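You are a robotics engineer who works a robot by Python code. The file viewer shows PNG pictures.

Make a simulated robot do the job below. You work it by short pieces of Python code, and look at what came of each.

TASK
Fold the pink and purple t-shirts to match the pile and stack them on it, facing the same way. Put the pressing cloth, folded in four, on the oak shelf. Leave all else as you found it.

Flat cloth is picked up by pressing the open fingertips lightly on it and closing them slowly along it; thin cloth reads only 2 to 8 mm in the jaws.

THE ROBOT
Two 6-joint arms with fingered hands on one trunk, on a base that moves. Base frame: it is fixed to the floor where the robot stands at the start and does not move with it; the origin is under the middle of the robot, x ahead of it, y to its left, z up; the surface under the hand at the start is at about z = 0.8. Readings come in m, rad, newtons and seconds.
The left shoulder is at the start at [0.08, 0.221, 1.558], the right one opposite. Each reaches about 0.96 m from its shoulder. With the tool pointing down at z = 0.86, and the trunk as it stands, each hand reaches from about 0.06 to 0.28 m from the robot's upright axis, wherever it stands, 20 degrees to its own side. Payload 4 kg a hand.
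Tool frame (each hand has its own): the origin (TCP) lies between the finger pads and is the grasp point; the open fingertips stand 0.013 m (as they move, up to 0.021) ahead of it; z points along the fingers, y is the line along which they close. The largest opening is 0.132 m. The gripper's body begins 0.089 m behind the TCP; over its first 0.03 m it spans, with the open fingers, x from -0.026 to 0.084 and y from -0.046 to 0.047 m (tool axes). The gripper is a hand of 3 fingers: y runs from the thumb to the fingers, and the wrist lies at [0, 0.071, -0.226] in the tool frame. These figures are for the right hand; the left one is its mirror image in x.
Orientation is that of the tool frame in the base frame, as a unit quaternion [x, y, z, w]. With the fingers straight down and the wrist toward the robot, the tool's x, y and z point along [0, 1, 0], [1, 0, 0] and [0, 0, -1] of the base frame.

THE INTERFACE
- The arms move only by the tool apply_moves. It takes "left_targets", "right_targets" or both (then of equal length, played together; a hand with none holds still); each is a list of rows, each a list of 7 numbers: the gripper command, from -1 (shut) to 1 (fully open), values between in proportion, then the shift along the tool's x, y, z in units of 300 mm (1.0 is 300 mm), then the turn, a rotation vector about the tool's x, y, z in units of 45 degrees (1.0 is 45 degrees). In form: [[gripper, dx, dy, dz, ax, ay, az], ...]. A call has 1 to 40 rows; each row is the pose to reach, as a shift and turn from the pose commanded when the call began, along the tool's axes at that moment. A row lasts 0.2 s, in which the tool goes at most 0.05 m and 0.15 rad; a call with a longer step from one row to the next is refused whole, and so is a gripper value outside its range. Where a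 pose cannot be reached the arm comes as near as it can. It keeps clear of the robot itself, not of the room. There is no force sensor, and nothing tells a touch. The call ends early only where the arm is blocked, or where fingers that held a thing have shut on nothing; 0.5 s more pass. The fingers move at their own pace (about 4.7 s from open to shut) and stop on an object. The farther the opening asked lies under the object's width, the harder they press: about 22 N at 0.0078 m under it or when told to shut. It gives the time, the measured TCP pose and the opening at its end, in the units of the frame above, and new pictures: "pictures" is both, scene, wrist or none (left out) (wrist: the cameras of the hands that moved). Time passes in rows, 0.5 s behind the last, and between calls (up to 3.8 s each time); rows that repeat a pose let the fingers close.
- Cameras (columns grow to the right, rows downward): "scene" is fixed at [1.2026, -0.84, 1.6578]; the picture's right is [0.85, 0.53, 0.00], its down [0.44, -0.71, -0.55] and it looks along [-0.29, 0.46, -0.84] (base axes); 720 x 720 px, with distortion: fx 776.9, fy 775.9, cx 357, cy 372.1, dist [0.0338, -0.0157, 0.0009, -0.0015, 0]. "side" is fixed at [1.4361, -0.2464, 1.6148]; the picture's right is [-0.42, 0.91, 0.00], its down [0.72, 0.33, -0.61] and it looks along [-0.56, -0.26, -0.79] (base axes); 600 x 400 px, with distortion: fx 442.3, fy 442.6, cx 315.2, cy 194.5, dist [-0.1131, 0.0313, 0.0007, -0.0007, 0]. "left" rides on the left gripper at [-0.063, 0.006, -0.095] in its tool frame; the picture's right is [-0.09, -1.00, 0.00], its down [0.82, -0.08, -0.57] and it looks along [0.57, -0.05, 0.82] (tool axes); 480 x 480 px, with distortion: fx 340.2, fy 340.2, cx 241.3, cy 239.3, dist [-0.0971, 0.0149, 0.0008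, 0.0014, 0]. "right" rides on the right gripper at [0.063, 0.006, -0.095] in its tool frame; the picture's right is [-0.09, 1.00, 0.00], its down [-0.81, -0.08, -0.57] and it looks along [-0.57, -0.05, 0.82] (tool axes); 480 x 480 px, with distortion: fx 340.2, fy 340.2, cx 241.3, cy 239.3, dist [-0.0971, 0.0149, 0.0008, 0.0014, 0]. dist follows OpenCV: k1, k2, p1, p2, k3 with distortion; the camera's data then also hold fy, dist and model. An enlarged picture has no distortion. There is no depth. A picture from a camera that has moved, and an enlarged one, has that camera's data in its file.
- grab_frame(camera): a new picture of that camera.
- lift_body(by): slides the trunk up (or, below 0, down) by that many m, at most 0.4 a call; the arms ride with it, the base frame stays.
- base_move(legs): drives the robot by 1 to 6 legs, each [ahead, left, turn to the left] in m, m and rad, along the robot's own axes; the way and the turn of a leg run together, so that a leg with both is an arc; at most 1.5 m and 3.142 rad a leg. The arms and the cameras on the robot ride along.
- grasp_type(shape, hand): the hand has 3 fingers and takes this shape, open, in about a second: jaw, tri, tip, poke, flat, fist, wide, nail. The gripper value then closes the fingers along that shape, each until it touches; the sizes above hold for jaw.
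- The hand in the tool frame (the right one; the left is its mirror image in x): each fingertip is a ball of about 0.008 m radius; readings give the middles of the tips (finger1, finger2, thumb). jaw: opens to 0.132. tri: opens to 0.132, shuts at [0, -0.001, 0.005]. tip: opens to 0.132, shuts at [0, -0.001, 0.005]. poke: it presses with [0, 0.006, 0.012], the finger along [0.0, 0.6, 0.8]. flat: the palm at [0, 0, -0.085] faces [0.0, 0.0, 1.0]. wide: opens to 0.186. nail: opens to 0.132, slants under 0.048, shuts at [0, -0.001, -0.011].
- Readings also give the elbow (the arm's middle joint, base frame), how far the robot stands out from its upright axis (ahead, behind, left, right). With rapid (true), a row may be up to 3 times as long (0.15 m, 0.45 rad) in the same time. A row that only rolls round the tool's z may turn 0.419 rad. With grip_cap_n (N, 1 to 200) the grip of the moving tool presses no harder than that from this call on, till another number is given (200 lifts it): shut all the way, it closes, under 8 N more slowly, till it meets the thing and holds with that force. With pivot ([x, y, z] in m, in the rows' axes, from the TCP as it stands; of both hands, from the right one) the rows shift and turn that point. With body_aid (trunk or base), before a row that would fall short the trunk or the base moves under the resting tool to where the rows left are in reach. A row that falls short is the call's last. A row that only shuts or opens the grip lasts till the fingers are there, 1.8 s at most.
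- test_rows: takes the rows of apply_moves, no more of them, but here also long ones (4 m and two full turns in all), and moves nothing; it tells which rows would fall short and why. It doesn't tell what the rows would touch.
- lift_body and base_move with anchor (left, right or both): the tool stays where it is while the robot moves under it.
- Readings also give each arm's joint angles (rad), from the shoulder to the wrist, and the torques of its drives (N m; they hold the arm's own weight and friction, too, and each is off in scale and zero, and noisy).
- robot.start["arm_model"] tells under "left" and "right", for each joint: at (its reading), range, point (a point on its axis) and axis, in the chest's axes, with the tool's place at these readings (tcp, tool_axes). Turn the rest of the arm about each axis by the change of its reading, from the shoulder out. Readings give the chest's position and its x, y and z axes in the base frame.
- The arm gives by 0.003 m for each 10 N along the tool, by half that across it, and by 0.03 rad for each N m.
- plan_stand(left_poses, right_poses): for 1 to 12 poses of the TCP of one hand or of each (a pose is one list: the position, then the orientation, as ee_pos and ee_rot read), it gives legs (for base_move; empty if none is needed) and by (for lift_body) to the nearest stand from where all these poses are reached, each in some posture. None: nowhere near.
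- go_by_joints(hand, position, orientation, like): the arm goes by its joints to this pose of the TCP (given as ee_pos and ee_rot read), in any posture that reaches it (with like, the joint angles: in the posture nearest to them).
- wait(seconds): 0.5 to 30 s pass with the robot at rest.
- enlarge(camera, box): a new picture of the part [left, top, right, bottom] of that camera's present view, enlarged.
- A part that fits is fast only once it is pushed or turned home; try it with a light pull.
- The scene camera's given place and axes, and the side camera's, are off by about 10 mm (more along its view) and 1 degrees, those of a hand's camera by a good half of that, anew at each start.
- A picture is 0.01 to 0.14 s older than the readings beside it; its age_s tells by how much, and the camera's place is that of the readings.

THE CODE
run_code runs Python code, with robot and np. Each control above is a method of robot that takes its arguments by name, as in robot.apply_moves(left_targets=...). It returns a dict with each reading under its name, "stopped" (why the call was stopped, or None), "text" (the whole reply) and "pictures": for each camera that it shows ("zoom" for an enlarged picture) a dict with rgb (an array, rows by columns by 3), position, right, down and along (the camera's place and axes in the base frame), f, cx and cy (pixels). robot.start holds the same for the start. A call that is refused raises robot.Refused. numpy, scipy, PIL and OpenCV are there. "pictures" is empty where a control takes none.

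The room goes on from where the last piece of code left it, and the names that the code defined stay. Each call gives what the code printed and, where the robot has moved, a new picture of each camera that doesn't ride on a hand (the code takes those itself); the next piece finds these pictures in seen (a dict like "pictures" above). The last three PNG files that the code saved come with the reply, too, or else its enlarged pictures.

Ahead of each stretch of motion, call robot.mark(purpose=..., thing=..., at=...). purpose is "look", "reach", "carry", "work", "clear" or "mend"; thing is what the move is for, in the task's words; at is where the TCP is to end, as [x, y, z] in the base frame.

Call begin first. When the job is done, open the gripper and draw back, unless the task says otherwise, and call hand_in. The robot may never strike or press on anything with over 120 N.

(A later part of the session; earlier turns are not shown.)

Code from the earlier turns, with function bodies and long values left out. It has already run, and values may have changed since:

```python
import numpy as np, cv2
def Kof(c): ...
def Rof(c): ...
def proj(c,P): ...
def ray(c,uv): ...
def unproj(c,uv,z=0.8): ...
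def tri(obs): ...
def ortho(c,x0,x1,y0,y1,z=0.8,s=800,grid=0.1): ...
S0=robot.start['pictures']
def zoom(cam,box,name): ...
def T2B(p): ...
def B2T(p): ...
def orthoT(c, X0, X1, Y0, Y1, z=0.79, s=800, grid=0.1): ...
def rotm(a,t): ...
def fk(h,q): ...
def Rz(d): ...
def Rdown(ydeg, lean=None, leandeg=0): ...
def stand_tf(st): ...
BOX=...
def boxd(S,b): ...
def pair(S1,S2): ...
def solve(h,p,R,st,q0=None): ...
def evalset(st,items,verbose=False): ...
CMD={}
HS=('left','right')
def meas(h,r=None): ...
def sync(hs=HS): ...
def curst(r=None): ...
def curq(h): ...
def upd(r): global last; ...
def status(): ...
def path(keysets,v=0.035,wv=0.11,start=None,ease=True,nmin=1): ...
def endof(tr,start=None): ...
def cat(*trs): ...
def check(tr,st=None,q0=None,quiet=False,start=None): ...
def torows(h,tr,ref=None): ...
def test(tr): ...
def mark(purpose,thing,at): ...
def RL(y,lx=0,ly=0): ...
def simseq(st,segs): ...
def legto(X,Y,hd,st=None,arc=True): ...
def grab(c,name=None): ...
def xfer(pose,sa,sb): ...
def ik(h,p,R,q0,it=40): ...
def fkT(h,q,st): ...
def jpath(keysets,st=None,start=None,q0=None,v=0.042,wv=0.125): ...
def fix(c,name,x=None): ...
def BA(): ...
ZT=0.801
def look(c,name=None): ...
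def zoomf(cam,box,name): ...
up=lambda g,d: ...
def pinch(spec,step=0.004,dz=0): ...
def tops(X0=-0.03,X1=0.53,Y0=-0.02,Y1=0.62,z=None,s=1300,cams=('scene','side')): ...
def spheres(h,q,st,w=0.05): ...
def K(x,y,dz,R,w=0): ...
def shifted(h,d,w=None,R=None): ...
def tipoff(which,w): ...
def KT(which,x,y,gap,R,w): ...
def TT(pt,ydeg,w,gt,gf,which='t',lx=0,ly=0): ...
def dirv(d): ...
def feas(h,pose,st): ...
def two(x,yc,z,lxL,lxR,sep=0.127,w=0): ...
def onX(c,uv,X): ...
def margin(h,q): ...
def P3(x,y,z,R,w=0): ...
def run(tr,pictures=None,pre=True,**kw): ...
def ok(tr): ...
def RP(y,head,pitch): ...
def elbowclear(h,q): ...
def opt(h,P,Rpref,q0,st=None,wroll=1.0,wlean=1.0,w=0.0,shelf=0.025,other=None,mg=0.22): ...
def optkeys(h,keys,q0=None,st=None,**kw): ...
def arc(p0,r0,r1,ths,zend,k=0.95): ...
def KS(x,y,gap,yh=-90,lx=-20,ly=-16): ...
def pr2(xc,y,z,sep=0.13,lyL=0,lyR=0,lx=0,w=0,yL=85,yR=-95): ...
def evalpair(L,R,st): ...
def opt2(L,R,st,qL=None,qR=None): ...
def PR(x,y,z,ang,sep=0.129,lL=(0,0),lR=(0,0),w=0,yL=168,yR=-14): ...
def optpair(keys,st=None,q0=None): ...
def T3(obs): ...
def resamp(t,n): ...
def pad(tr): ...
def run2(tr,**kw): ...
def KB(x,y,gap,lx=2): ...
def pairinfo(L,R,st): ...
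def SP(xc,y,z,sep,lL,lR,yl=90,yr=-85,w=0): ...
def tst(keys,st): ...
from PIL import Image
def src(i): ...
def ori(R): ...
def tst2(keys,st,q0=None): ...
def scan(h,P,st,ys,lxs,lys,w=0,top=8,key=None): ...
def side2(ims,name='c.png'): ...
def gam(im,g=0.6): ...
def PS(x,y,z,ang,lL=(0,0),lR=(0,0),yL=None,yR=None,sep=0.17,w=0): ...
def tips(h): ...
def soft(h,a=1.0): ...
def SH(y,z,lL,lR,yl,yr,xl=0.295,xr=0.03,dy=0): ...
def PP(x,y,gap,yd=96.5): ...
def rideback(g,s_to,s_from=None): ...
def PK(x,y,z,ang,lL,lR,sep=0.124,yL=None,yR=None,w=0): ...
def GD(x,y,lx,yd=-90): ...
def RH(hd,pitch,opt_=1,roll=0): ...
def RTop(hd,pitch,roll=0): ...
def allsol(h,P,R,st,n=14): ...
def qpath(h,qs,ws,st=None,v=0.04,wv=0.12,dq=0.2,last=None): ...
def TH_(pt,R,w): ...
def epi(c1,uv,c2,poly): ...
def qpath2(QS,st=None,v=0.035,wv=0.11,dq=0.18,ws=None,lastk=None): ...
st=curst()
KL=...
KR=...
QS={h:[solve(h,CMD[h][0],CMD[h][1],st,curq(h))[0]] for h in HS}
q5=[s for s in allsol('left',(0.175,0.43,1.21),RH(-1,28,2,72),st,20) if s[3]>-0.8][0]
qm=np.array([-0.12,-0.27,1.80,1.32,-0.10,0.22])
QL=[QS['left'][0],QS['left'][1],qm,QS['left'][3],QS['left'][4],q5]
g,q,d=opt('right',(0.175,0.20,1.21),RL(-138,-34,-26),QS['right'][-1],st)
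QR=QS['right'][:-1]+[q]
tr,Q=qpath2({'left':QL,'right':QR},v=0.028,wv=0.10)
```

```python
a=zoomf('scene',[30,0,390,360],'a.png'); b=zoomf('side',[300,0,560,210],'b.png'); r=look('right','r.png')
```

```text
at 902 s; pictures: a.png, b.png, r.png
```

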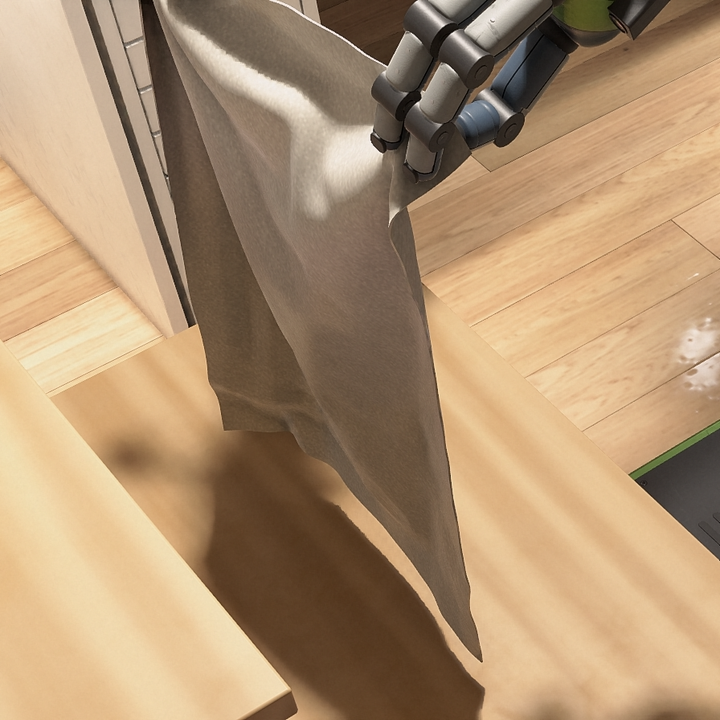

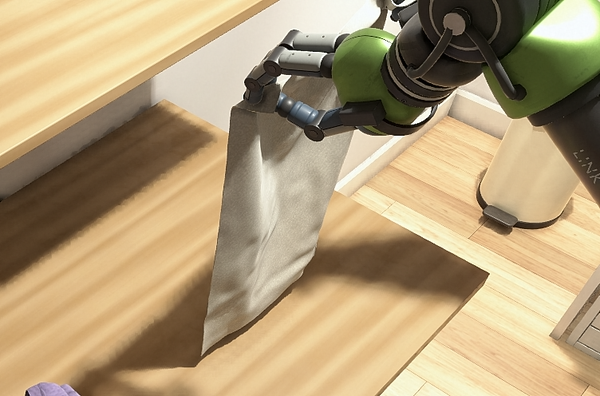

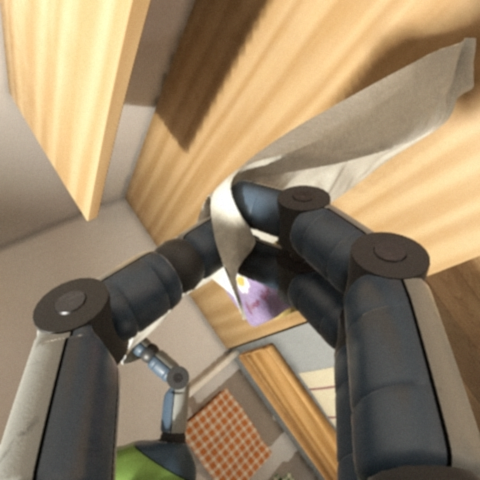

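```python
print('C',T3([(a,(482,661)),(b,(201,357))]),'A',T3([(a,(223,430)),(r,(475,39))]),'mid',T3([(a,(292,433)),(b,(303,270))]))
for cz in (1.582,1.50,1.43):
    s=(*st[:3],cz); print(cz); ql,qr=curq('left'),curq('right'); 
    for x,z,lL,lR in [(0.10,1.16,(-56,5),(-34,-26)),(0.20,1.06,(-35,5),(-25,-22)),(0.28,0.98,(-25,5),(-22,-20)),(0.19,0.89,(-18,5),(-18,-18)),(0.11,0.825,(-25,5),(-20,-20))]:
        a_,b_,ql,qr,dL,dR,m=opt2(P3(x,0.42,z,RL(12,*lL)),P3(x,0.19,z,RL(-140,*lR)),s,ql,qr); print('  ',x,z,ori(a_[1]),ori(b_[1]),'!' if m else '',ql.round(1),qr.round(1))
```

```text
C ([0.1871, 0.4364, 0.82], [0.0011, 0.0011]) A ([0.221, 0.1643, 0.842], [0.0012, 0.0012]) mid ([0.183, 0.2068, 0.8324], [0.0126, 0.0126])
1.582
   0.1 1.16 (25, -57, 7) (-139, -36, -29)  [ 0.1 -0.2  2.2  0.3 -1.8  0.1] [-0.3 -0.2  2.1  0.8 -0.6  2.4]
   0.2 1.06 (19, -43, 5) (-140, -26, -23)  [ 0.1  0.2  1.7  0.2 -1.8  0.1] [-0.2  0.1  1.6  0.9 -0.6  2.2]
   0.28 0.98 (14, -25, 5) (-140, -23, -21)  [ 0.1  0.7  0.7  0.2 -1.6  0.1] [-0.2  0.4  1.   1.2 -0.5  1.8]
   0.19 0.89 (13, -18, 5) (-141, -19, -19)  [ 0.1  0.5  0.7  0.2 -1.6  0.1] [-0.2  0.2  0.9  1.4 -0.4  1.6]
   0.11 0.825 (14, -25, 5) (-141, -21, -21)  [ 0.1  0.2  0.9  0.2 -1.4  0. ] [-0.3  0.1  0.8  2.  -0.4  1. ]
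1.5
   0.1 1.16 (41, -71, 39) (-139, -36, -29)  [ 0.3 -0.2  2.4  0.6 -1.8 -0.1] [-0.3 -0.1  2.3  0.6 -0.8  2.6]
   0.2 1.06 (26, -53, 4) (-140, -26, -23)  [ 0.1  0.1  1.9  0.2 -1.8  0.2] [-0.2  0.1  1.8  0.7 -0.8  2.5]
   0.28 0.98 (19, -37, 4) (-140, -23, -21)  [ 0.1  0.5  1.3  0.2 -1.8  0.2] [-0.2  0.3  1.3  0.9 -0.7  2.2]
   0.19 0.89 (16, -28, 4) (-141, -19, -19)  [ 0.1  0.3  1.3  0.2 -1.8  0.1] [-0.2  0.1  1.3  0.9 -0.6  2.1]
   0.11 0.825 (14, -25, 5) (-141, -21, -21)  [ 0.1  0.1  1.3  0.2 -1.7  0.1] [-0.3 -0.   1.3  1.3 -0.4  1.8]
1.43
   0.1 1.16 (59, -85, 80) (-136, -31, -35)  [ 0.5 -0.1  2.4  0.9 -1.8 -0.2] [-0.2  0.   2.3  0.7 -1.1  2.7]
   0.2 1.06 (34, -62, 3) (-140, -26, -23)  [ 0.1  0.1  2.1  0.3 -1.8  0.2] [-0.2  0.2  1.9  0.6 -0.9  2.6]
   0.28 0.98 (25, -48, 4) (-140, -23, -21)  [ 0.1  0.4  1.6  0.2 -1.8  0.2] [-0.2  0.3  1.5  0.7 -0.8  2.4]
   0.19 0.89 (21, -40, 3) (-141, -19, -19)  [ 0.1  0.2  1.6  0.2 -1.8  0.2] [-0.2  0.1  1.6  0.7 -0.7  2.4]
   0.11 0.825 (17, -33, 4) (-141, -21, -21)  [ 0.1  0.   1.6  0.2 -1.8  0.1] [-0.3 -0.1  1.6  0.9 -0.5  2.2]
at 902 s; pictures: none, as the robot has not moved
```

```python
import itertools
def tstq(keys,s,q0):
    ql,qr=q0
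    for L,R in keys:
        a_,b_,ql,qr,dL,dR,m=opt2(L,R,s,ql,qr); Sl=spheres('left',ql,s,0); Sr=spheres('right',qr,s,0)
        print('  ',L[0].round(2),ori(a_[1]),ori(b_[1]),'!' if m else '',ql.round(1),qr.round(1),'p%d w%d'%(1000*pair(Sl,Sr),1000*boxd(Sl,BOX['wall'])))
sh0=BOX['shelf']; BOX['shelf']=([0.362,-0.05,1.09],[0.64,0.598,1.10])
q0=(np.array([-0.3,0.6,1.2,0.8,-1.3,1.6]),np.array([-0.3,0.2,1.8,0.5,-1.3,1.8]))
for s in [(-0.284,0.195,0,1.582),(-0.284,0.195,12,1.582)]:
    print(s,'along Y')
    tstq([SP(0.475,y,z,0.15,lL,lR) for y,z,lL,lR in [(0.33,1.40,(-35,0),(-45,-10)),(0.47,1.27,(-25,0),(-35,-10)),(0.345,1.145,(-15,-10),(-20,-15))]],s,q0)
    print('along X')
    tstq([PK(x,0.33,z,0,lL,lR,0.15,yL=175,yR=0) for x,z,lL,lR in [(0.39,1.40,(-35,5),(-55,-5)),(0.54,1.27,(-30,5),(-45,-5)),(0.42,1.145,(-12,0),(-20,-5))]],s,(np.array([0,0.4,1.6,0.5,-0.8,2.5]),np.array([-0.3,0.2,1.8,0.2,-1.6,0.5])))
BOX['shelf']=sh0
```

```text
(-0.284, 0.195, 0, 1.582) along Y
   [0.55 0.33 1.4 ] (90, -35, 0) (-72, -51, -31)  [-0.   1.   1.2  0.7 -1.6  1.6] [-0.4  0.6  1.8  0.7 -1.3  1.7] p24 w57
   [0.55 0.47 1.27] (90, -25, 0) (-75, -37, -28)  [ 0.2  1.   0.9  0.8 -1.6  1.4] [-0.6  0.7  1.2  0.8 -1.   1.7] p24 w36
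   [0.55 0.34 1.14] (92, -17, -10) (-83, -24, -16)  [-0.1  1.1  0.3  0.6 -1.1  1.4] [-0.4  0.6  1.2  0.8 -1.1  1.7] p24 w20
along X
   [0.39 0.4  1.4 ] (155, -41, 6) (-35, -78, -32)  [ 0.1  0.4  2.2  0.4 -1.2  2.8] [-0.5  0.5  2.  -0.1 -1.8  0.4] p56 w209
   [0.54 0.4  1.27] (167, -32, 9) (-3, -45, -6)  [ 0.1  0.6  1.4  0.4 -0.8  2.8] [-0.4  1.1  0.7  0.  -1.7  0.4] p44 w50
   [0.42 0.4  1.14] (163, -15, 3) (-12, -38, -11)  [ 0.   0.4  1.6  0.3 -1.   2.8] [-0.4  0.6  1.2  0.2 -1.8  0.5] p45 w158
(-0.284, 0.195, 12, 1.582) along Y
   [0.55 0.33 1.4 ] (90, -35, 0) (-77, -48, -24)  [-0.3  1.1  0.9  0.7 -1.5  1.5] [-0.2  0.5  1.9  0.6 -1.4  1.8] p24 w57
   [0.55 0.47 1.27] (91, -26, -1) (-83, -35, -11)  [-0.1  1.3  0.3  0.8 -1.3  1.1] [-0.5  0.7  1.4  0.4 -1.2  2. ] p32 w39
   [0.55 0.34 1.14] (97, -32, -12) (-88, -36, -27)  [-0.3  1.1  0.3  0.7 -0.9  1.2] [-0.2  0.3  1.5  0.9 -0.9  1.6] p24 w51
along X
   [0.39 0.4  1.4 ] (155, -40, 7) (-45, -81, -42)  [-0.2  0.5  2.   0.4 -1.1  2.8] [-0.3  0.4  2.1 -0.1 -1.8  0.4] p63 w208
   [0.54 0.4  1.27] (168, -32, 9) (-7, -53, -9)  [-0.2  0.8  1.2  0.4 -0.7  2.8] [-0.2  0.8  1.3  0.  -1.8  0.4] p49 w50
   [0.42 0.4  1.14] (163, -15, 3) (-15, -44, -14)  [-0.2  0.5  1.4  0.3 -1.   2.8] [-0.2  0.4  1.5  0.2 -1.8  0.5] p53 w158
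at 902 s; pictures: none, as the robot has not moved
```

```python
def HK(x,z,lL,lR,dz=0.012,yl=0.432,yr=0.198,w=0,yL=14,yR=-140,dx=0): return (P3(x+dx,yl,z+dz,RL(yL,*lL),w),P3(x,yr,z,RL(yR,*lR),w))
k1=optpair([HK(0.075,1.20,(-62,5),(-38,-26),yL=20)]); t1=path(k1,nmin=7,v=0.03); q,_=check(t1)
k2=optpair([HK(0.135,1.145,(-54,5),(-32,-25)),HK(0.22,1.072,(-42,5),(-27,-23)),HK(0.295,1.0,(-32,5),(-26,-21))],q0=q); t2=path(k2,start=endof(t1),v=0.024)
print([int(1000*elbowclear(h,q[h])) for h in HS])
if ok(cat(t1,t2)):
    mark('work','pressing cloth, first fold',(0.11,0.2,0.82)); run(cat(t1,t2)); status()
    l=look('left'); r=look('right'); side2([Image.fromarray(x['rgb']) for x in (l,r)]); za,zb=tops(-0.02,0.40,0.08,0.54,ZT+0.003,1300)
```

```text
dev ['10/0'] [ 0.35 -0.23  2.35  0.6  -1.79 -0.01] [-0.36 -0.27  2.23  0.61 -0.55  2.51]
n 7 err 0.000(6,right) shelf 0.194(0,left) pair 0.149(0,) wall 0.433(0,right) table 0.372(0,left) lim 0.213(0,l4) dq 0.072(4,left)
dev ['2/0', '3/0', '0/0'] [ 0.09  0.59  0.93  0.22 -1.67  0.09] [-0.21  0.4   0.98  1.3  -0.48  1.71]
[77, 113]
n 22 err 0.000(6,right) shelf 0.049(21,left) pair 0.149(0,) wall 0.293(21,left) table 0.185(21,right) lim 0.207(13,l4) dq 0.171(19,left)
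left pos [0.2958 0.431  1.0118] err [ 0.8 -1.  -0.2] rot err 0.4 w 0.004 q [ 0.1   0.57  0.96  0.22 -1.68  0.09]
right pos [0.2956 0.1975 0.9989] err [ 0.6 -0.5 -1.1] rot err 0.2 w 0.0042 q [-0.22  0.39  0.99  1.3  -0.48  1.72]
stand [-0.423  0.199 -0.122  1.582] t 910.8
at 912 s; pictures: scene, side, c.png, a.png, b.png
```

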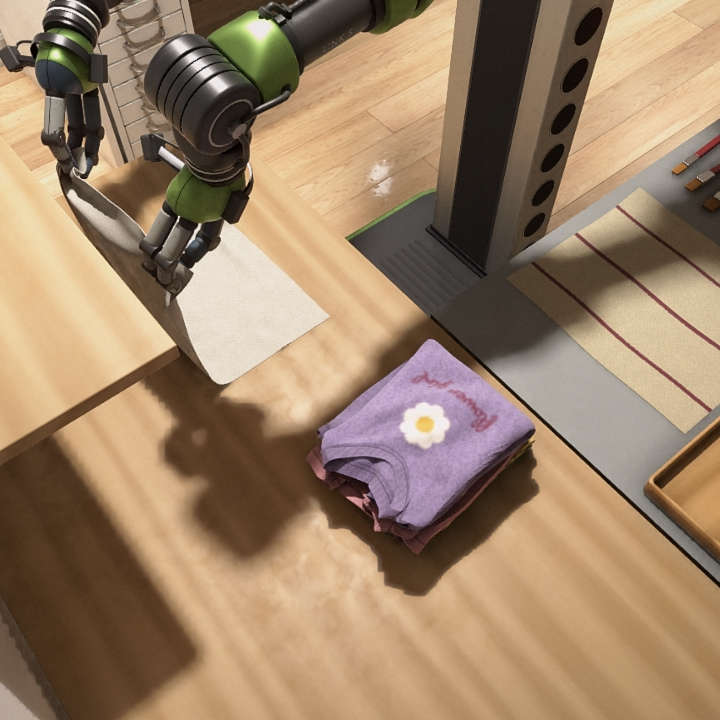

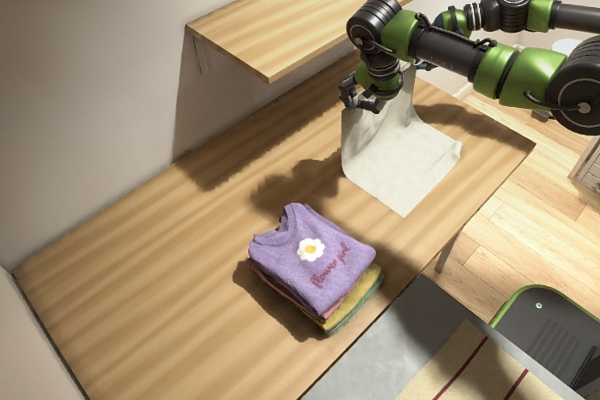

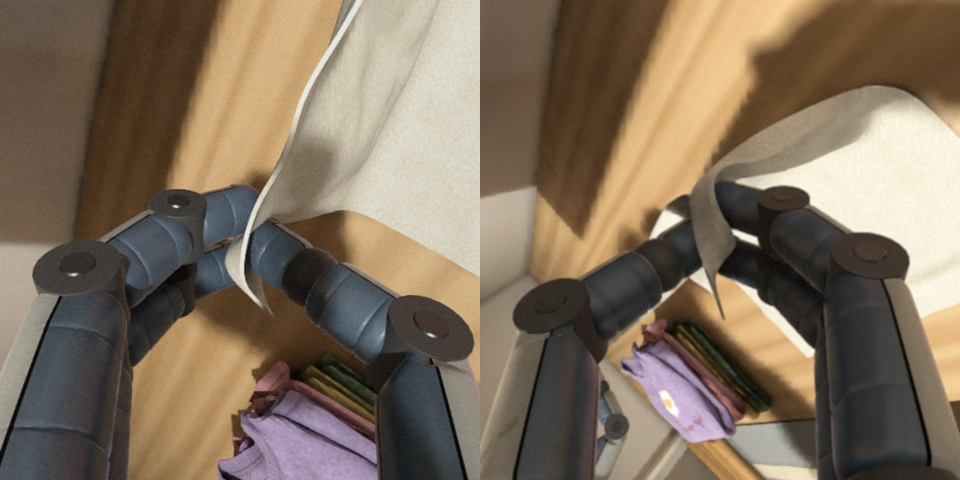

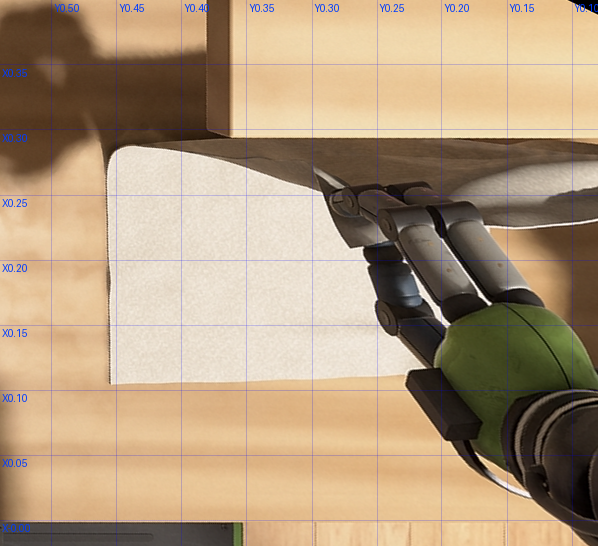

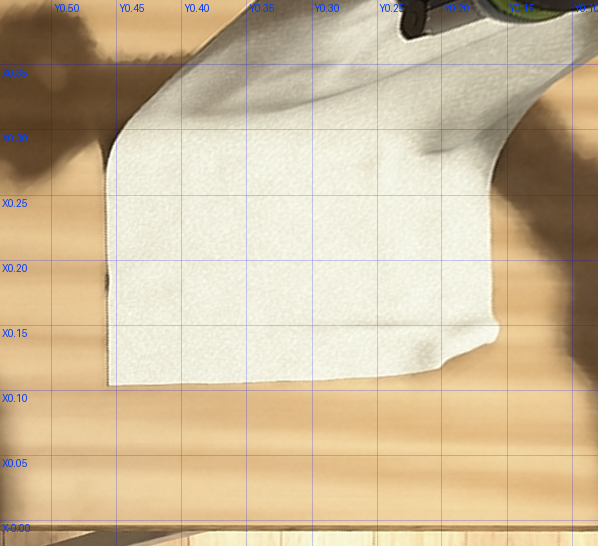

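```python
b=zoomf('side',[425,120,485,180],'b.png'); im=np.array(b['rgb']).astype(float); Image.fromarray(np.clip((im-120)/130*255,0,255).astype(np.uint8)).save('b.png')
r=look('right'); l=look('left'); P=T2B([[0.12,0.18,0.803]]); print(proj(r,P),proj(l,P),proj(S0['scene'],P))
```

```text
[[552.5473 266.5613]] [[-33438.5      -436.1575]] [[219.6861 209.9451]]
at 916 s; pictures: b.png
```

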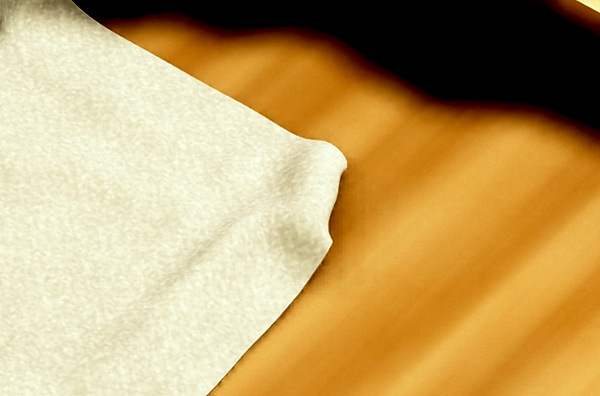

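```python
ks=optpair([HK(0.288,0.965,(-30,5),(-25,-21),0.010,0.433,0.195),HK(0.222,0.895,(-24,5),(-21,-20),0.005,0.434,0.193),HK(0.165,0.846,(-24,5),(-21,-20),0.0,0.434,0.192,dx=-0.004),HK(0.137,0.826,(-27,5),(-22,-21),-0.004,0.434,0.192,dx=-0.009)])
tr=path(ks,v=0.022); print([ori(k[1]) for h in ks for k in ks[h]])
if ok(tr):
    run(tr); status(); print(tips('left'),tips('right'))
    l=look('left'); r=look('right'); side2([Image.fromarray(x['rgb']) for x in (l,r)]); za,zb=tops(0.02,0.38,0.10,0.52,ZT+0.005,1500)
```

```text
dev ['0/0', '0/0', '0/0', '0/0'] [ 0.12  0.28  0.84  0.21 -1.38 -0.01] [-0.27  0.21  0.69  2.12 -0.51  0.84]
[(17, -30, 6), (16, -24, 5), (16, -24, 5), (17, -27, 5), (-140, -26, -22), (-141, -22, -21), (-141, -22, -21), (-141, -23, -22)]
n 14 err 0.000(13,left) shelf 0.053(0,left) pair 0.150(0,) wall 0.293(0,left) table 0.013(13,right) lim 0.353(0,l4) dq 0.111(2,right)
left pos [0.1293 0.4329 0.8216] err [ 1.3 -1.1 -0.4] rot err 0.1 w 0.004 q [ 0.13  0.28  0.86  0.21 -1.38 -0.01]
right pos [0.1372 0.1917 0.825 ] err [ 0.2 -0.3 -1. ] rot err 0.2 w 0.0042 q [-0.28  0.22  0.7   2.13 -0.49  0.83]
stand [-0.423  0.199 -0.122  1.582] t 919.7
[[0.1363 0.4218 0.8229]
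 [0.1334 0.446  0.8184]
 [0.1252 0.4311 0.8183]] [[0.1427 0.1803 0.82  ]
 [0.1274 0.1997 0.8203]
 [0.14   0.1938 0.8263]]
at 920 s; pictures: scene, side, c.png, a.png, b.png
```

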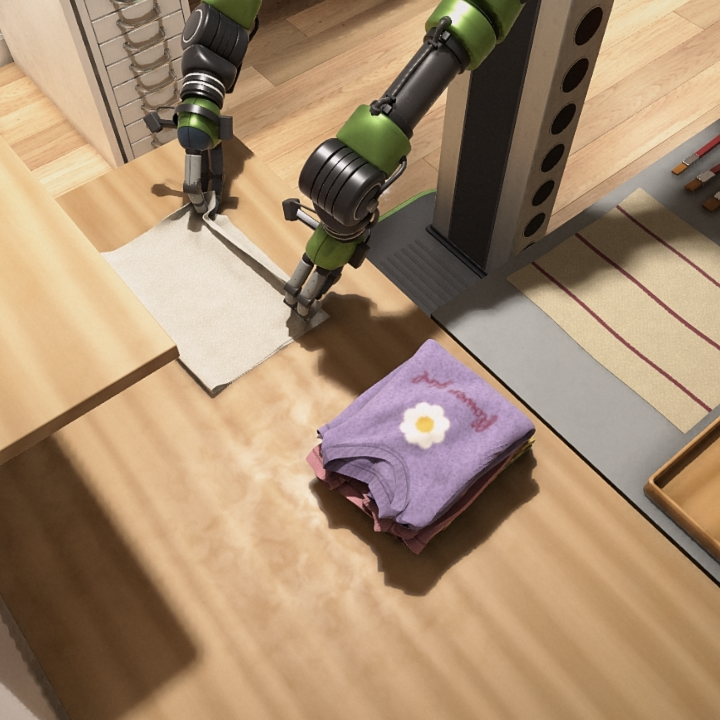

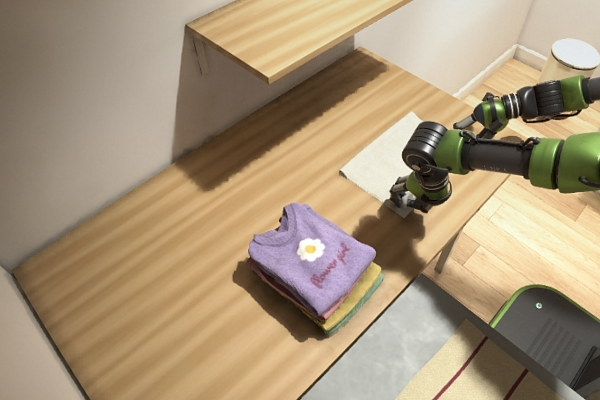

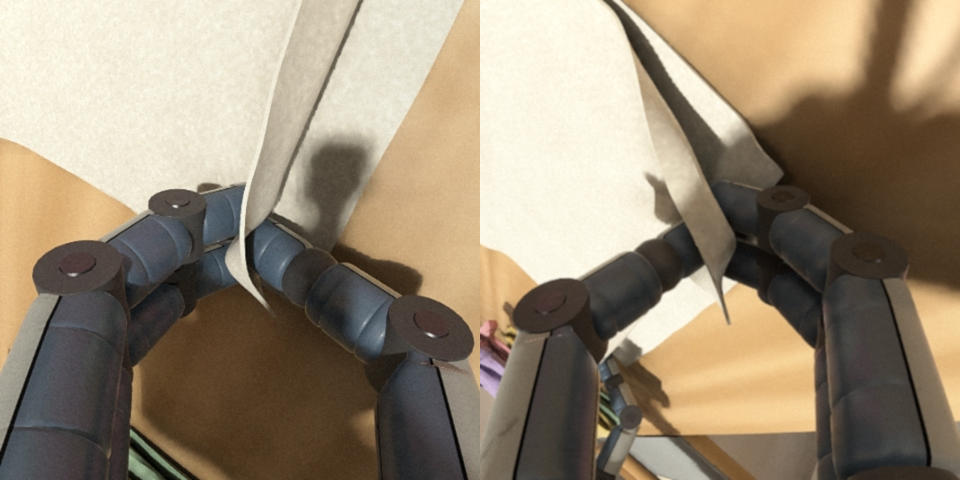

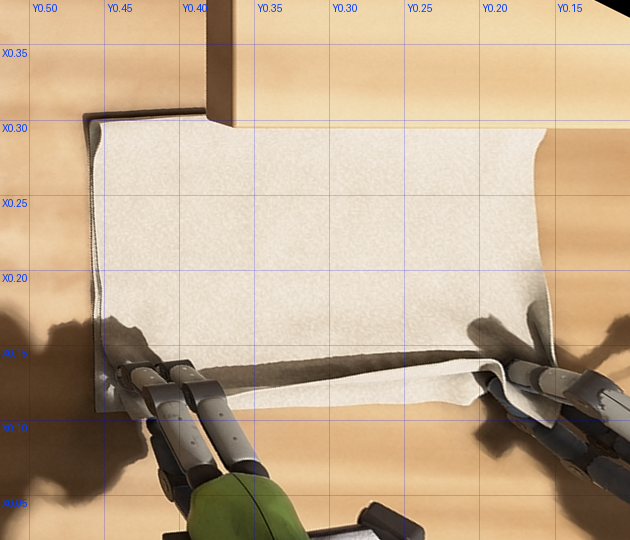

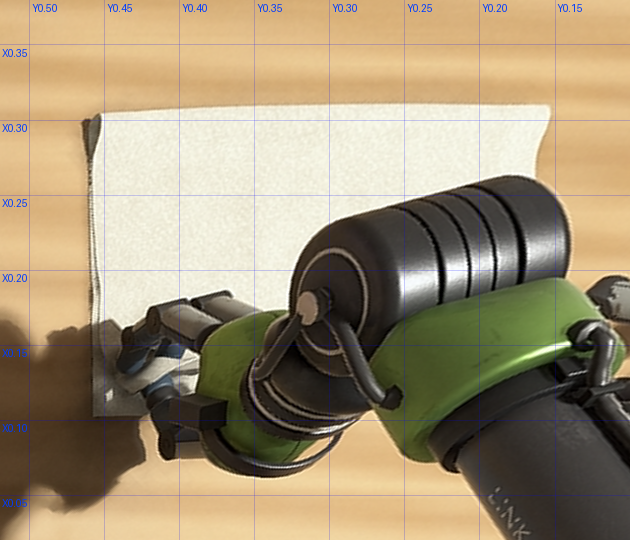

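```python
for s in [(-0.423,0.199,0,1.45),(-0.423,0.199,0,1.40),(-0.423,0.199,0,1.35),(-0.284,0.195,0,1.50),(-0.284,0.195,0,1.45),(-0.284,0.195,10,1.50),(-0.284,0.195,10,1.45)]:
    o=[]
    for lL,lR in ((0,0),(0,-6),(4,-4)):
        gL=TT((0.278,0.41),90,0.036,-0.0005,-0.0005,'t',lx=lL); gR=TT((0.132,0.41),-90,0.036,-0.0005,-0.0005,'f',lx=lR); o.append(evalpair(gL,gR,s))
    print(s,o)
BOX['shelf']=([0.362,-0.05,1.09],[0.64,0.598,1.10])
for s in [(-0.284,0.195,0,1.582),(-0.284,0.195,8,1.582),(-0.284,0.195,15,1.582)]:
    print(s); tstq([SP(0.468,y,z,0.146,lL,lR) for y,z,lL,lR in [(0.63,1.41,(-35,0),(-45,-25)),(0.52,1.36,(-30,0),(-40,-20)),(0.38,1.27,(-25,0),(-35,-10)),(0.50,1.145,(-12,0),(-22,-10))]],s,q0)
BOX['shelf']=sh0
```

```text
(-0.423, 0.199, 0, 1.45) ['Xlr', 'Xlr', 'Xlr']
(-0.423, 0.199, 0, 1.4) ['Xl', 'Xl', 'Xl']
(-0.423, 0.199, 0, 1.35) ['0.43,0.76,p10,s53,e219', '0.43,0.87,p3,s53,e200', '0.44,0.85,p10,s40,e206']
(-0.284, 0.195, 0, 1.5) ['0.53,0.72,p14,s53,e140', '0.53,0.81,p9,s53,e123', '0.52,0.78,p14,s40,e128']
(-0.284, 0.195, 0, 1.45) ['0.39,0.77,p2,s53,e126', '0.39,0.72,p-4,s53,e113', '0.37,0.74,p-2,s40,e117']
(-0.284, 0.195, 10, 1.5) ['0.63,0.80,p14,s53,e132', '0.63,0.74,p24,s53,e119', '0.48,0.76,p30,s40,e123']
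(-0.284, 0.195, 10, 1.45) ['0.47,0.70,p11,s53,e124', '0.47,0.65,p4,s53,e113', '0.45,0.67,p8,s40,e117']
(-0.284, 0.195, 0, 1.582)
   [0.54 0.63 1.41] (90, -35, 0) (-58, -49, -56)  [ 0.4  1.2  0.9  0.9 -1.7  1.2] [-0.7  1.   0.8  1.2 -0.8  1.2] p24 w66
   [0.54 0.52 1.36] (90, -30, 0) (-66, -40, -43)  [ 0.3  1.   1.   0.8 -1.7  1.4] [-0.6  0.8  1.2  1.  -1.   1.6] p24 w55
   [0.54 0.38 1.27] (90, -25, 0) (-78, -35, -21)  [ 0.1  0.9  1.   0.7 -1.6  1.5] [-0.5  0.6  1.5  0.7 -1.2  1.8] p24 w45
   [0.54 0.5  1.14] (93, -19, -3) (-84, -26, -11)  [ 0.2  1.1  0.3  0.7 -1.3  1.1] [-0.7  0.9  0.7  0.6 -0.8  1.7] p24 w32
(-0.284, 0.195, 8, 1.582)
   [0.54 0.63 1.41] (90, -35, 0) (-65, -50, -48)  [ 0.3  1.3  0.6  0.9 -1.6  1.1] [-0.6  0.9  1.1  0.8 -0.8  1.6] p25 w66
   [0.54 0.52 1.36] (90, -30, 0) (-71, -42, -37)  [ 0.1  1.1  0.8  0.8 -1.6  1.3] [-0.5  0.7  1.4  0.8 -1.   1.8] p24 w55
   [0.54 0.38 1.27] (90, -25, 0) (-82, -36, -13)  [-0.1  1.   0.8  0.7 -1.5  1.4] [-0.4  0.5  1.6  0.5 -1.3  1.9] p24 w45
   [0.54 0.5  1.14] (96, -26, -7) (-84, -33, -19)  [ 0.   1.1  0.3  0.8 -1.1  1.1] [-0.6  0.6  1.1  0.7 -0.7  1.8] p24 w48
(-0.284, 0.195, 15, 1.582)
   [0.54 0.63 1.41] (91, -37, -2) (-75, -49, -34)  [ 0.1  1.5  0.3  0.9 -1.4  1. ] [-0.6  0.9  1.2  0.4 -0.9  1.9] p24 w70
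   [0.54 0.52 1.36] (90, -30, 0) (-79, -42, -25)  [-0.   1.3  0.5  0.8 -1.5  1.2] [-0.5  0.7  1.5  0.5 -1.1  2. ] p24 w55
   [0.54 0.38 1.27] (90, -25, 0) (-83, -35, -11)  [-0.2  1.3  0.3  0.8 -1.3  1.3] [-0.3  0.5  1.7  0.5 -1.3  1.9] p32 w45
   [0.54 0.5  1.14] (100, -35, -11) (-85, -40, -32)  [-0.1  1.1  0.3  0.8 -0.9  1. ] [-0.4  0.4  1.3  1.  -0.6  1.6] p24 w66
at 920 s; pictures: none, as the robot has not moved
```

```python
def mv(g,d,R=None,w=0): return (g[0]+np.array(d),g[1] if R is None else R,w)
L0,R0=CMD['left'],CMD['right']
t1=path({'left':[mv(L0,(-0.008,0,0.002),RL(14,-22,5),0.018)],'right':[mv(R0,(-0.006,-0.003,0.001),RL(-146,-18,-16),0.018)]},nmin=5,ease=False)
ks={'left':[mv(L0,(-0.032,0,0.001),RL(14,-18,5),0.018),mv(L0,(-0.055,0,0.004),RL(16,-18,5),0.02),mv(L0,(-0.055,0,0.035),RL(24,-20,5),0.026)],
    'right':[mv(R0,(-0.028,-0.013,-0.001),RL(-146,-14,-13),0.018),mv(R0,(-0.05,-0.024,0.002),RL(-146,-12,-12),0.02),mv(R0,(-0.055,-0.02,0.035),RL(-138,-12,-10),0.026)]}
t2=path(ks,start=endof(t1),v=0.016); tr=cat(t1,t2)
for h in HS: print(h,[round(float(min((g[0]+g[1]@tipoff(k,g[2]))[2] for k in 'tf')),3) for g in tr[h]],[round(float((g[0]+g[1]@tipoff('f' if h=='left' else 't',g[2]))[2]),3) for g in tr[h]])
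if ok(tr):
    mark('clear','pressing cloth',tuple(ks['right'][-1][0])); run(tr); status()
    l=look('left'); r=look('right'); side2([Image.fromarray(x['rgb']) for x in (l,r)]); za,zb=tops(0.02,0.38,0.10,0.52,ZT+0.005,1500)
```

```text
left [0.815, 0.815, 0.815, 0.814, 0.814, 0.814, 0.814, 0.815, 0.816, 0.819, 0.83, 0.843, 0.847] [0.822, 0.823, 0.824, 0.824, 0.825, 0.825, 0.824, 0.823, 0.825, 0.829, 0.84, 0.853, 0.858]
right [0.817, 0.817, 0.816, 0.816, 0.816, 0.815, 0.815, 0.815, 0.817, 0.82, 0.832, 0.846, 0.851] [0.827, 0.828, 0.829, 0.83, 0.83, 0.829, 0.828, 0.827, 0.828, 0.832, 0.844, 0.858, 0.863]
n 13 err 0.000(7,right) shelf 0.215(4,left) pair 0.156(3,) wall 0.453(4,right) table 0.014(0,right) lim 0.344(12,l4) dq 0.266(7,right)
left pos [0.0739 0.433  0.8569] err [ 0.9 -1.  -0.1] rot err 0.4 w 0.0248 q [ 0.17  0.13  1.18  0.29 -1.67  0.15]
right pos [0.0825 0.1715 0.8605] err [ 0.5 -0.5 -0.5] rot err 0.2 w 0.0254 q [-0.34  0.    1.24  0.83 -0.44  2.11]
stand [-0.423  0.199 -0.122  1.582] t 923.3
at 923 s; pictures: scene, side, c.png, a.png, b.png
```

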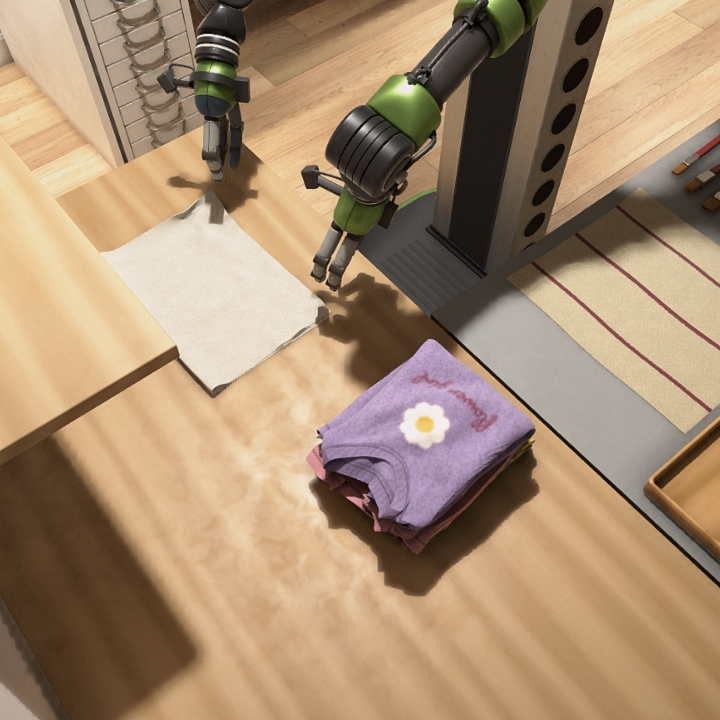

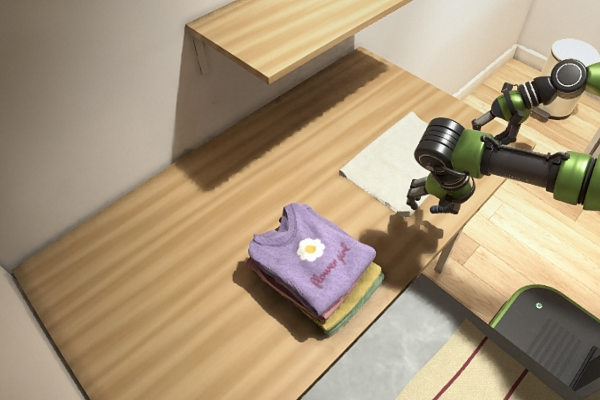

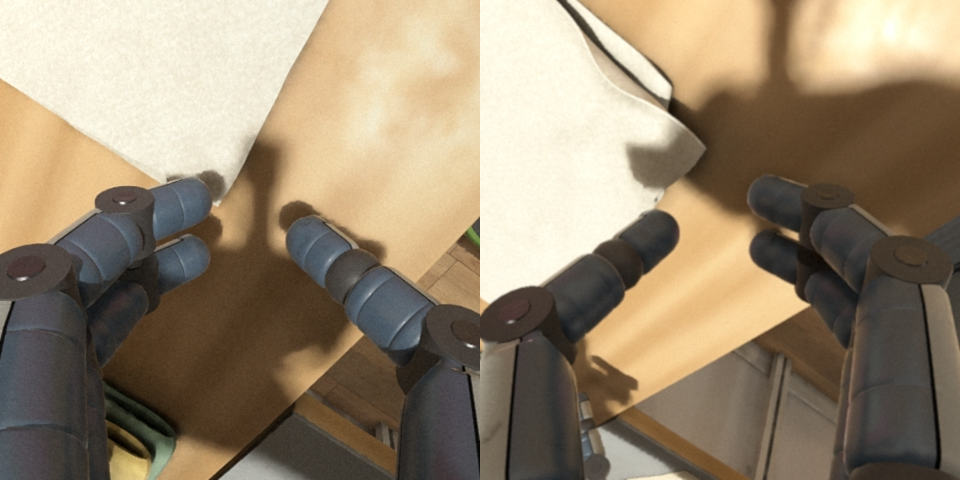

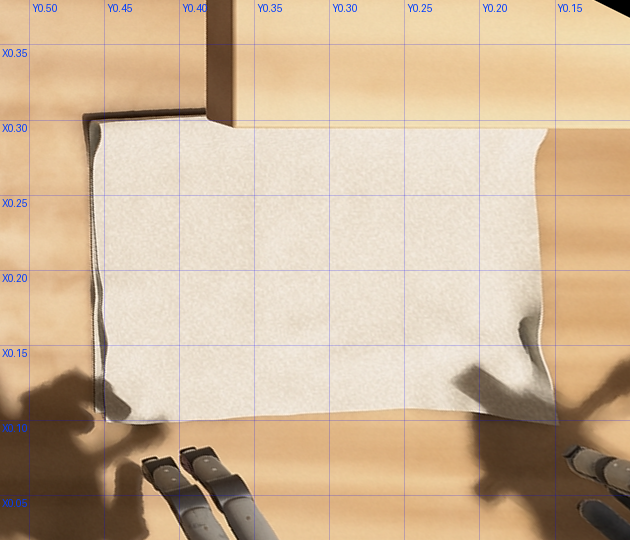

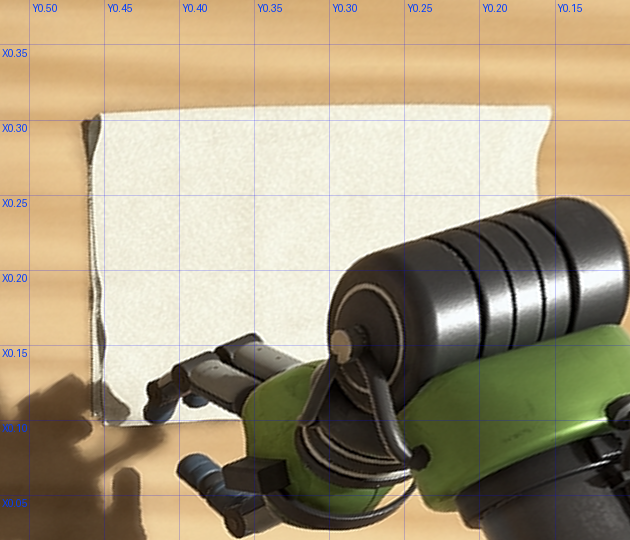

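```python
st=curst(); s2=(-0.286,0.195,7,1.50)
hL=P3(0.272,0.425,0.895,RL(90,0,2),0.044); hR=P3(0.128,0.425,0.89,RL(-90,-5,-3),0.044); print(evalpair(hL,hR,s2))
rL,rR=rideback(hL,s2,st),rideback(hR,s2,st); print(rL[0].round(3),rR[0].round(3))
ks=optpair([(P3(0.125,0.42,0.925,RL(52,-10,4),0.036),P3(0.04,0.25,0.92,RL(-115,-9,-6),0.036)),(rL,rR)])
tr=path(ks,v=0.04,wv=0.125)
if ok(tr):
    mark('reach','pressing cloth, left end',(0.13,0.435,0.815)); run(tr)
    upd(robot.base_move(legs=[legto(*s2[:3])])); upd(robot.lift_body(by=-0.082)); sync(); status()
    l=look('left'); r=look('right'); side2([Image.fromarray(x['rgb']) for x in (l,r)]); side2([orthoT(x,0.05,0.35,0.33,0.52,0.804,2000,0.05) for x in (l,r)],'a.png')
```

```text
0.35,0.72,p21,s38,e108
[0.16  0.358 0.977] [0.017 0.376 0.972]
dev ['1/0', '0/1'] [ 0.03  0.37  1.17  0.72 -1.65  1.44] [-0.77  0.2   1.39  0.49 -0.96  2.26]
n 11 err 0.000(0,right) shelf 0.114(10,left) pair 0.024(9,) wall 0.376(10,left) table 0.060(0,left) lim 0.221(4,l4) dq 0.153(7,left)
left pos [0.2693 0.4232 0.8943] err [0. 0. 0.] rot err 0.0 w 0.0412 q [ 0.04  0.37  1.18  0.73 -1.66  1.44]
right pos [0.1248 0.425  0.8892] err [0. 0. 0.] rot err 0.0 w 0.0424 q [-0.78  0.21  1.38  0.48 -0.96  2.27]
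stand [-0.294  0.189  6.638  1.5  ] t 929.9
at 930 s; pictures: scene, side, c.png, a.png
```

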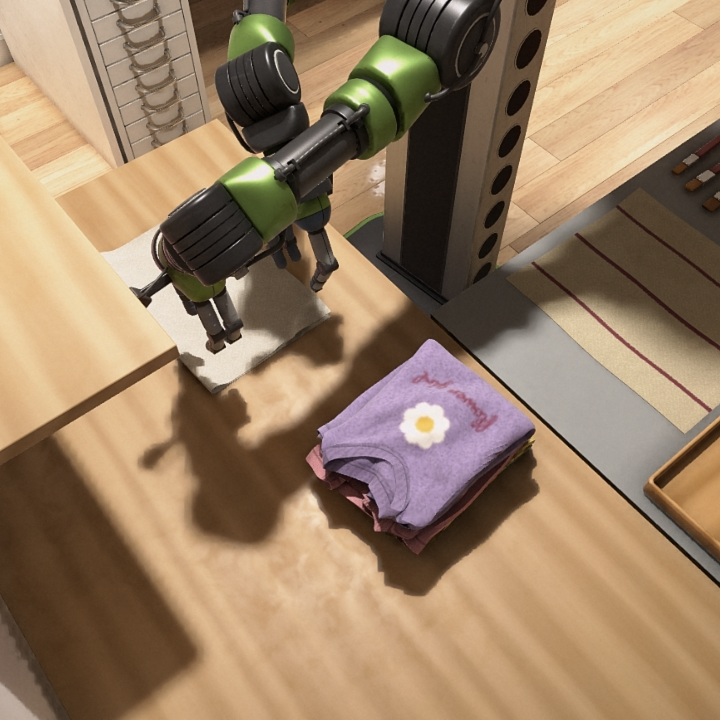

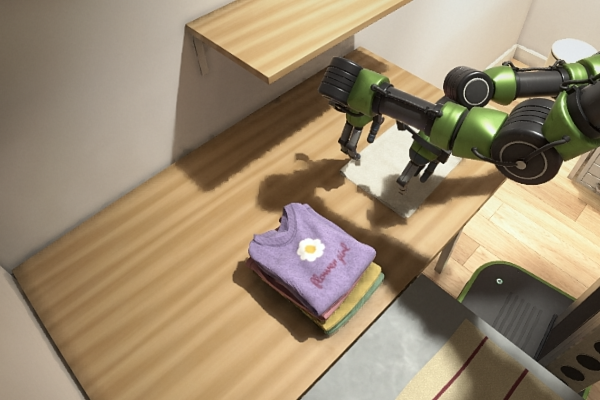

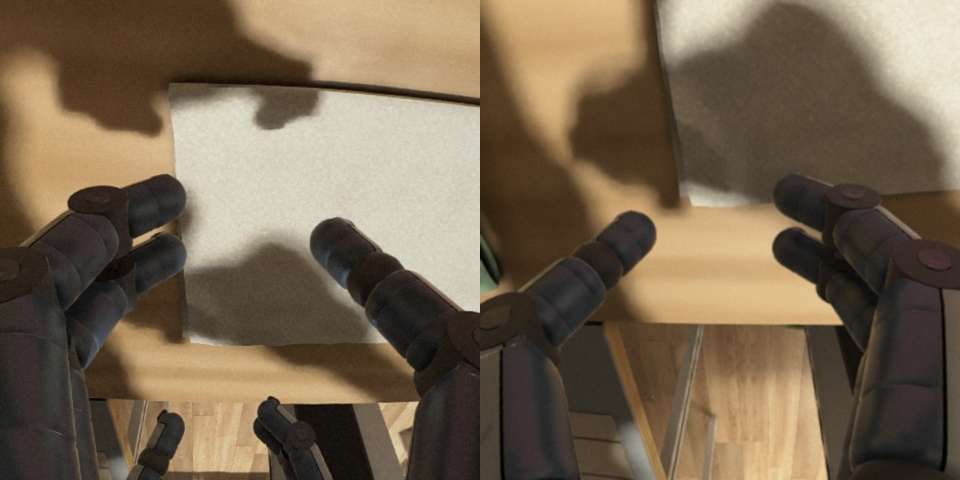

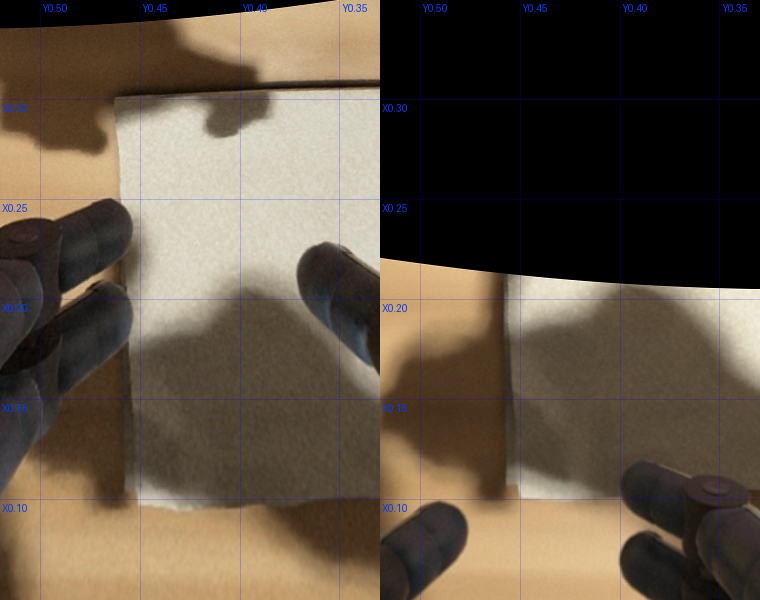

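```python
st=curst()
gL=TT((0.276,0.423),90,0.040,0.0,-0.001,'t',lx=0); gR=TT((0.130,0.419),-90,0.040,-0.001,0.0,'f',lx=-1); print(evalpair(gL,gR,st))
tr=path({'left':[up(gL,0.025),gL],'right':[up(gR,0.025),gR]},v=0.018)
if ok(tr):
    run(tr); print(tips('left'),tips('right')); status(); l0=look('left'); r0=look('right'); side2([Image.fromarray(x['rgb']) for x in (l0,r0)],'a.png')
```

```text
0.59,0.77,p16,s56,e146
n 7 err 0.000(5,left) shelf 0.037(2,left) pair 0.014(3,) wall 0.260(6,left) table 0.024(6,right) lim 0.359(0,l4) dq 0.119(3,right)
[[0.2889 0.4801 0.8097]
 [0.2647 0.4796 0.8097]
 [0.2767 0.4217 0.8111]] [[0.1415 0.4203 0.8108]
 [0.1177 0.4194 0.8117]
 [0.1303 0.4765 0.811 ]]
left pos [0.2766 0.4509 0.8151] err [ 0.6 -0.1  2.1] rot err 0.3 w 0.0395 q [ 0.08  0.5   0.73  0.69 -1.44  1.2 ]
right pos [0.1295 0.4481 0.8156] err [-0.4  1.   2.5] rot err 0.3 w 0.0397 q [-0.8   0.44  0.85  0.53 -0.8   2.2 ]
stand [-0.294  0.189  6.638  1.5  ] t 931.9
at 932 s; pictures: scene, side, a.png
```

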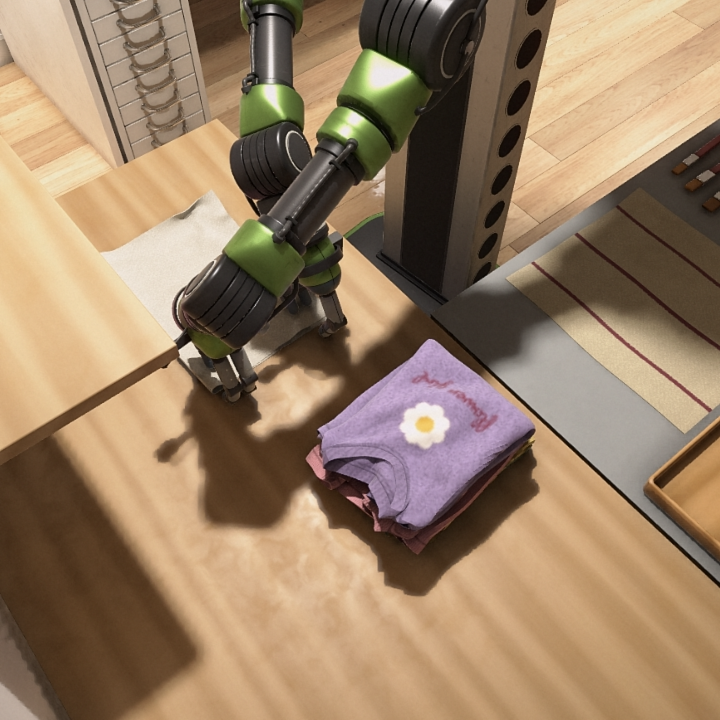

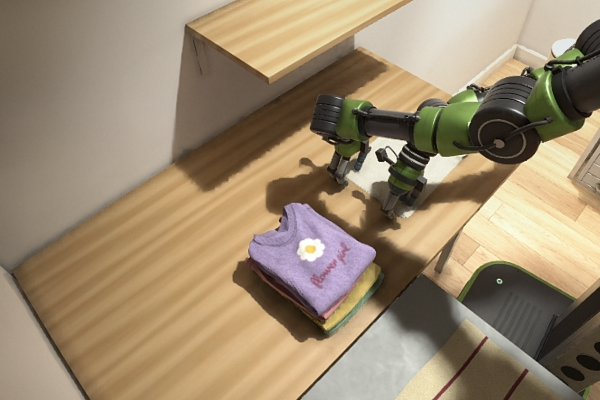

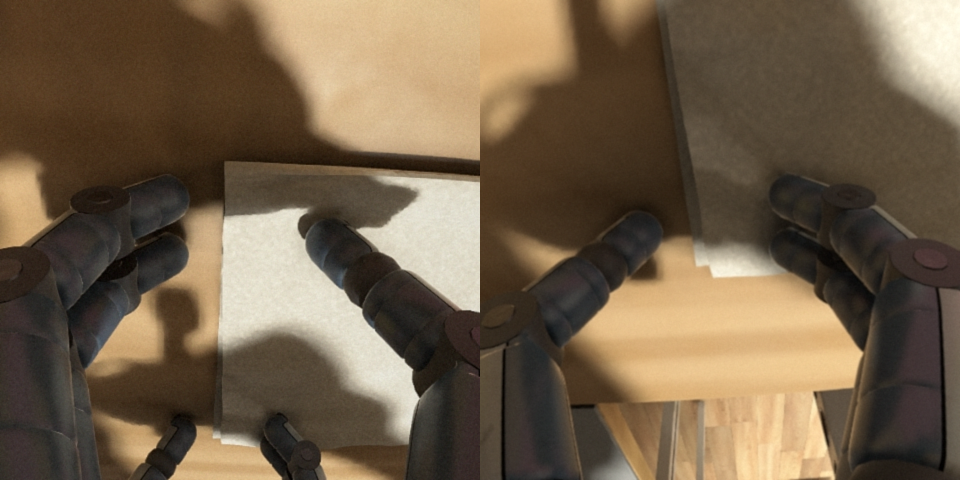

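```python
gL=TT((0.276,0.423),90,0.040,-0.0012,-0.001,'t',lx=0); gR=TT((0.130,0.419),-90,0.040,-0.0032,0.0002,'f',lx=-1)
t0=path({'left':[gL],'right':[gR]},nmin=1,ease=False); c0_=dict(CMD); CMD.update(endof(t0)); t1=pinch({'left':-0.7,'right':0.7},step=0.0035); CMD.update(c0_)
run(cat(t0,t1),grip_cap_n=20); status(); print(tips('left'),tips('right')); l=look('left'); r=look('right'); side2([Image.fromarray(x['rgb']) for x in (l,r)],'a.png')
```

```text
left pos [0.2756 0.4394 0.813 ] err [-0.4  1.1  0.6] rot err 0.4 w 0.0065 q [ 0.05  0.48  0.77  0.67 -1.42  1.24]
right pos [0.13   0.436  0.8135] err [0.1 1.2 1.4] rot err 0.1 w 0.0107 q [-0.8   0.43  0.87  0.48 -0.84  2.23]
stand [-0.294  0.189  6.696  1.5  ] t 935.0
[[0.288  0.4467 0.8098]
 [0.2628 0.4463 0.81  ]
 [0.2758 0.4346 0.8134]] [[0.1426 0.4282 0.8113]
 [0.1175 0.4278 0.8105]
 [0.1297 0.4429 0.8127]]
at 935 s; pictures: scene, side, a.png
```

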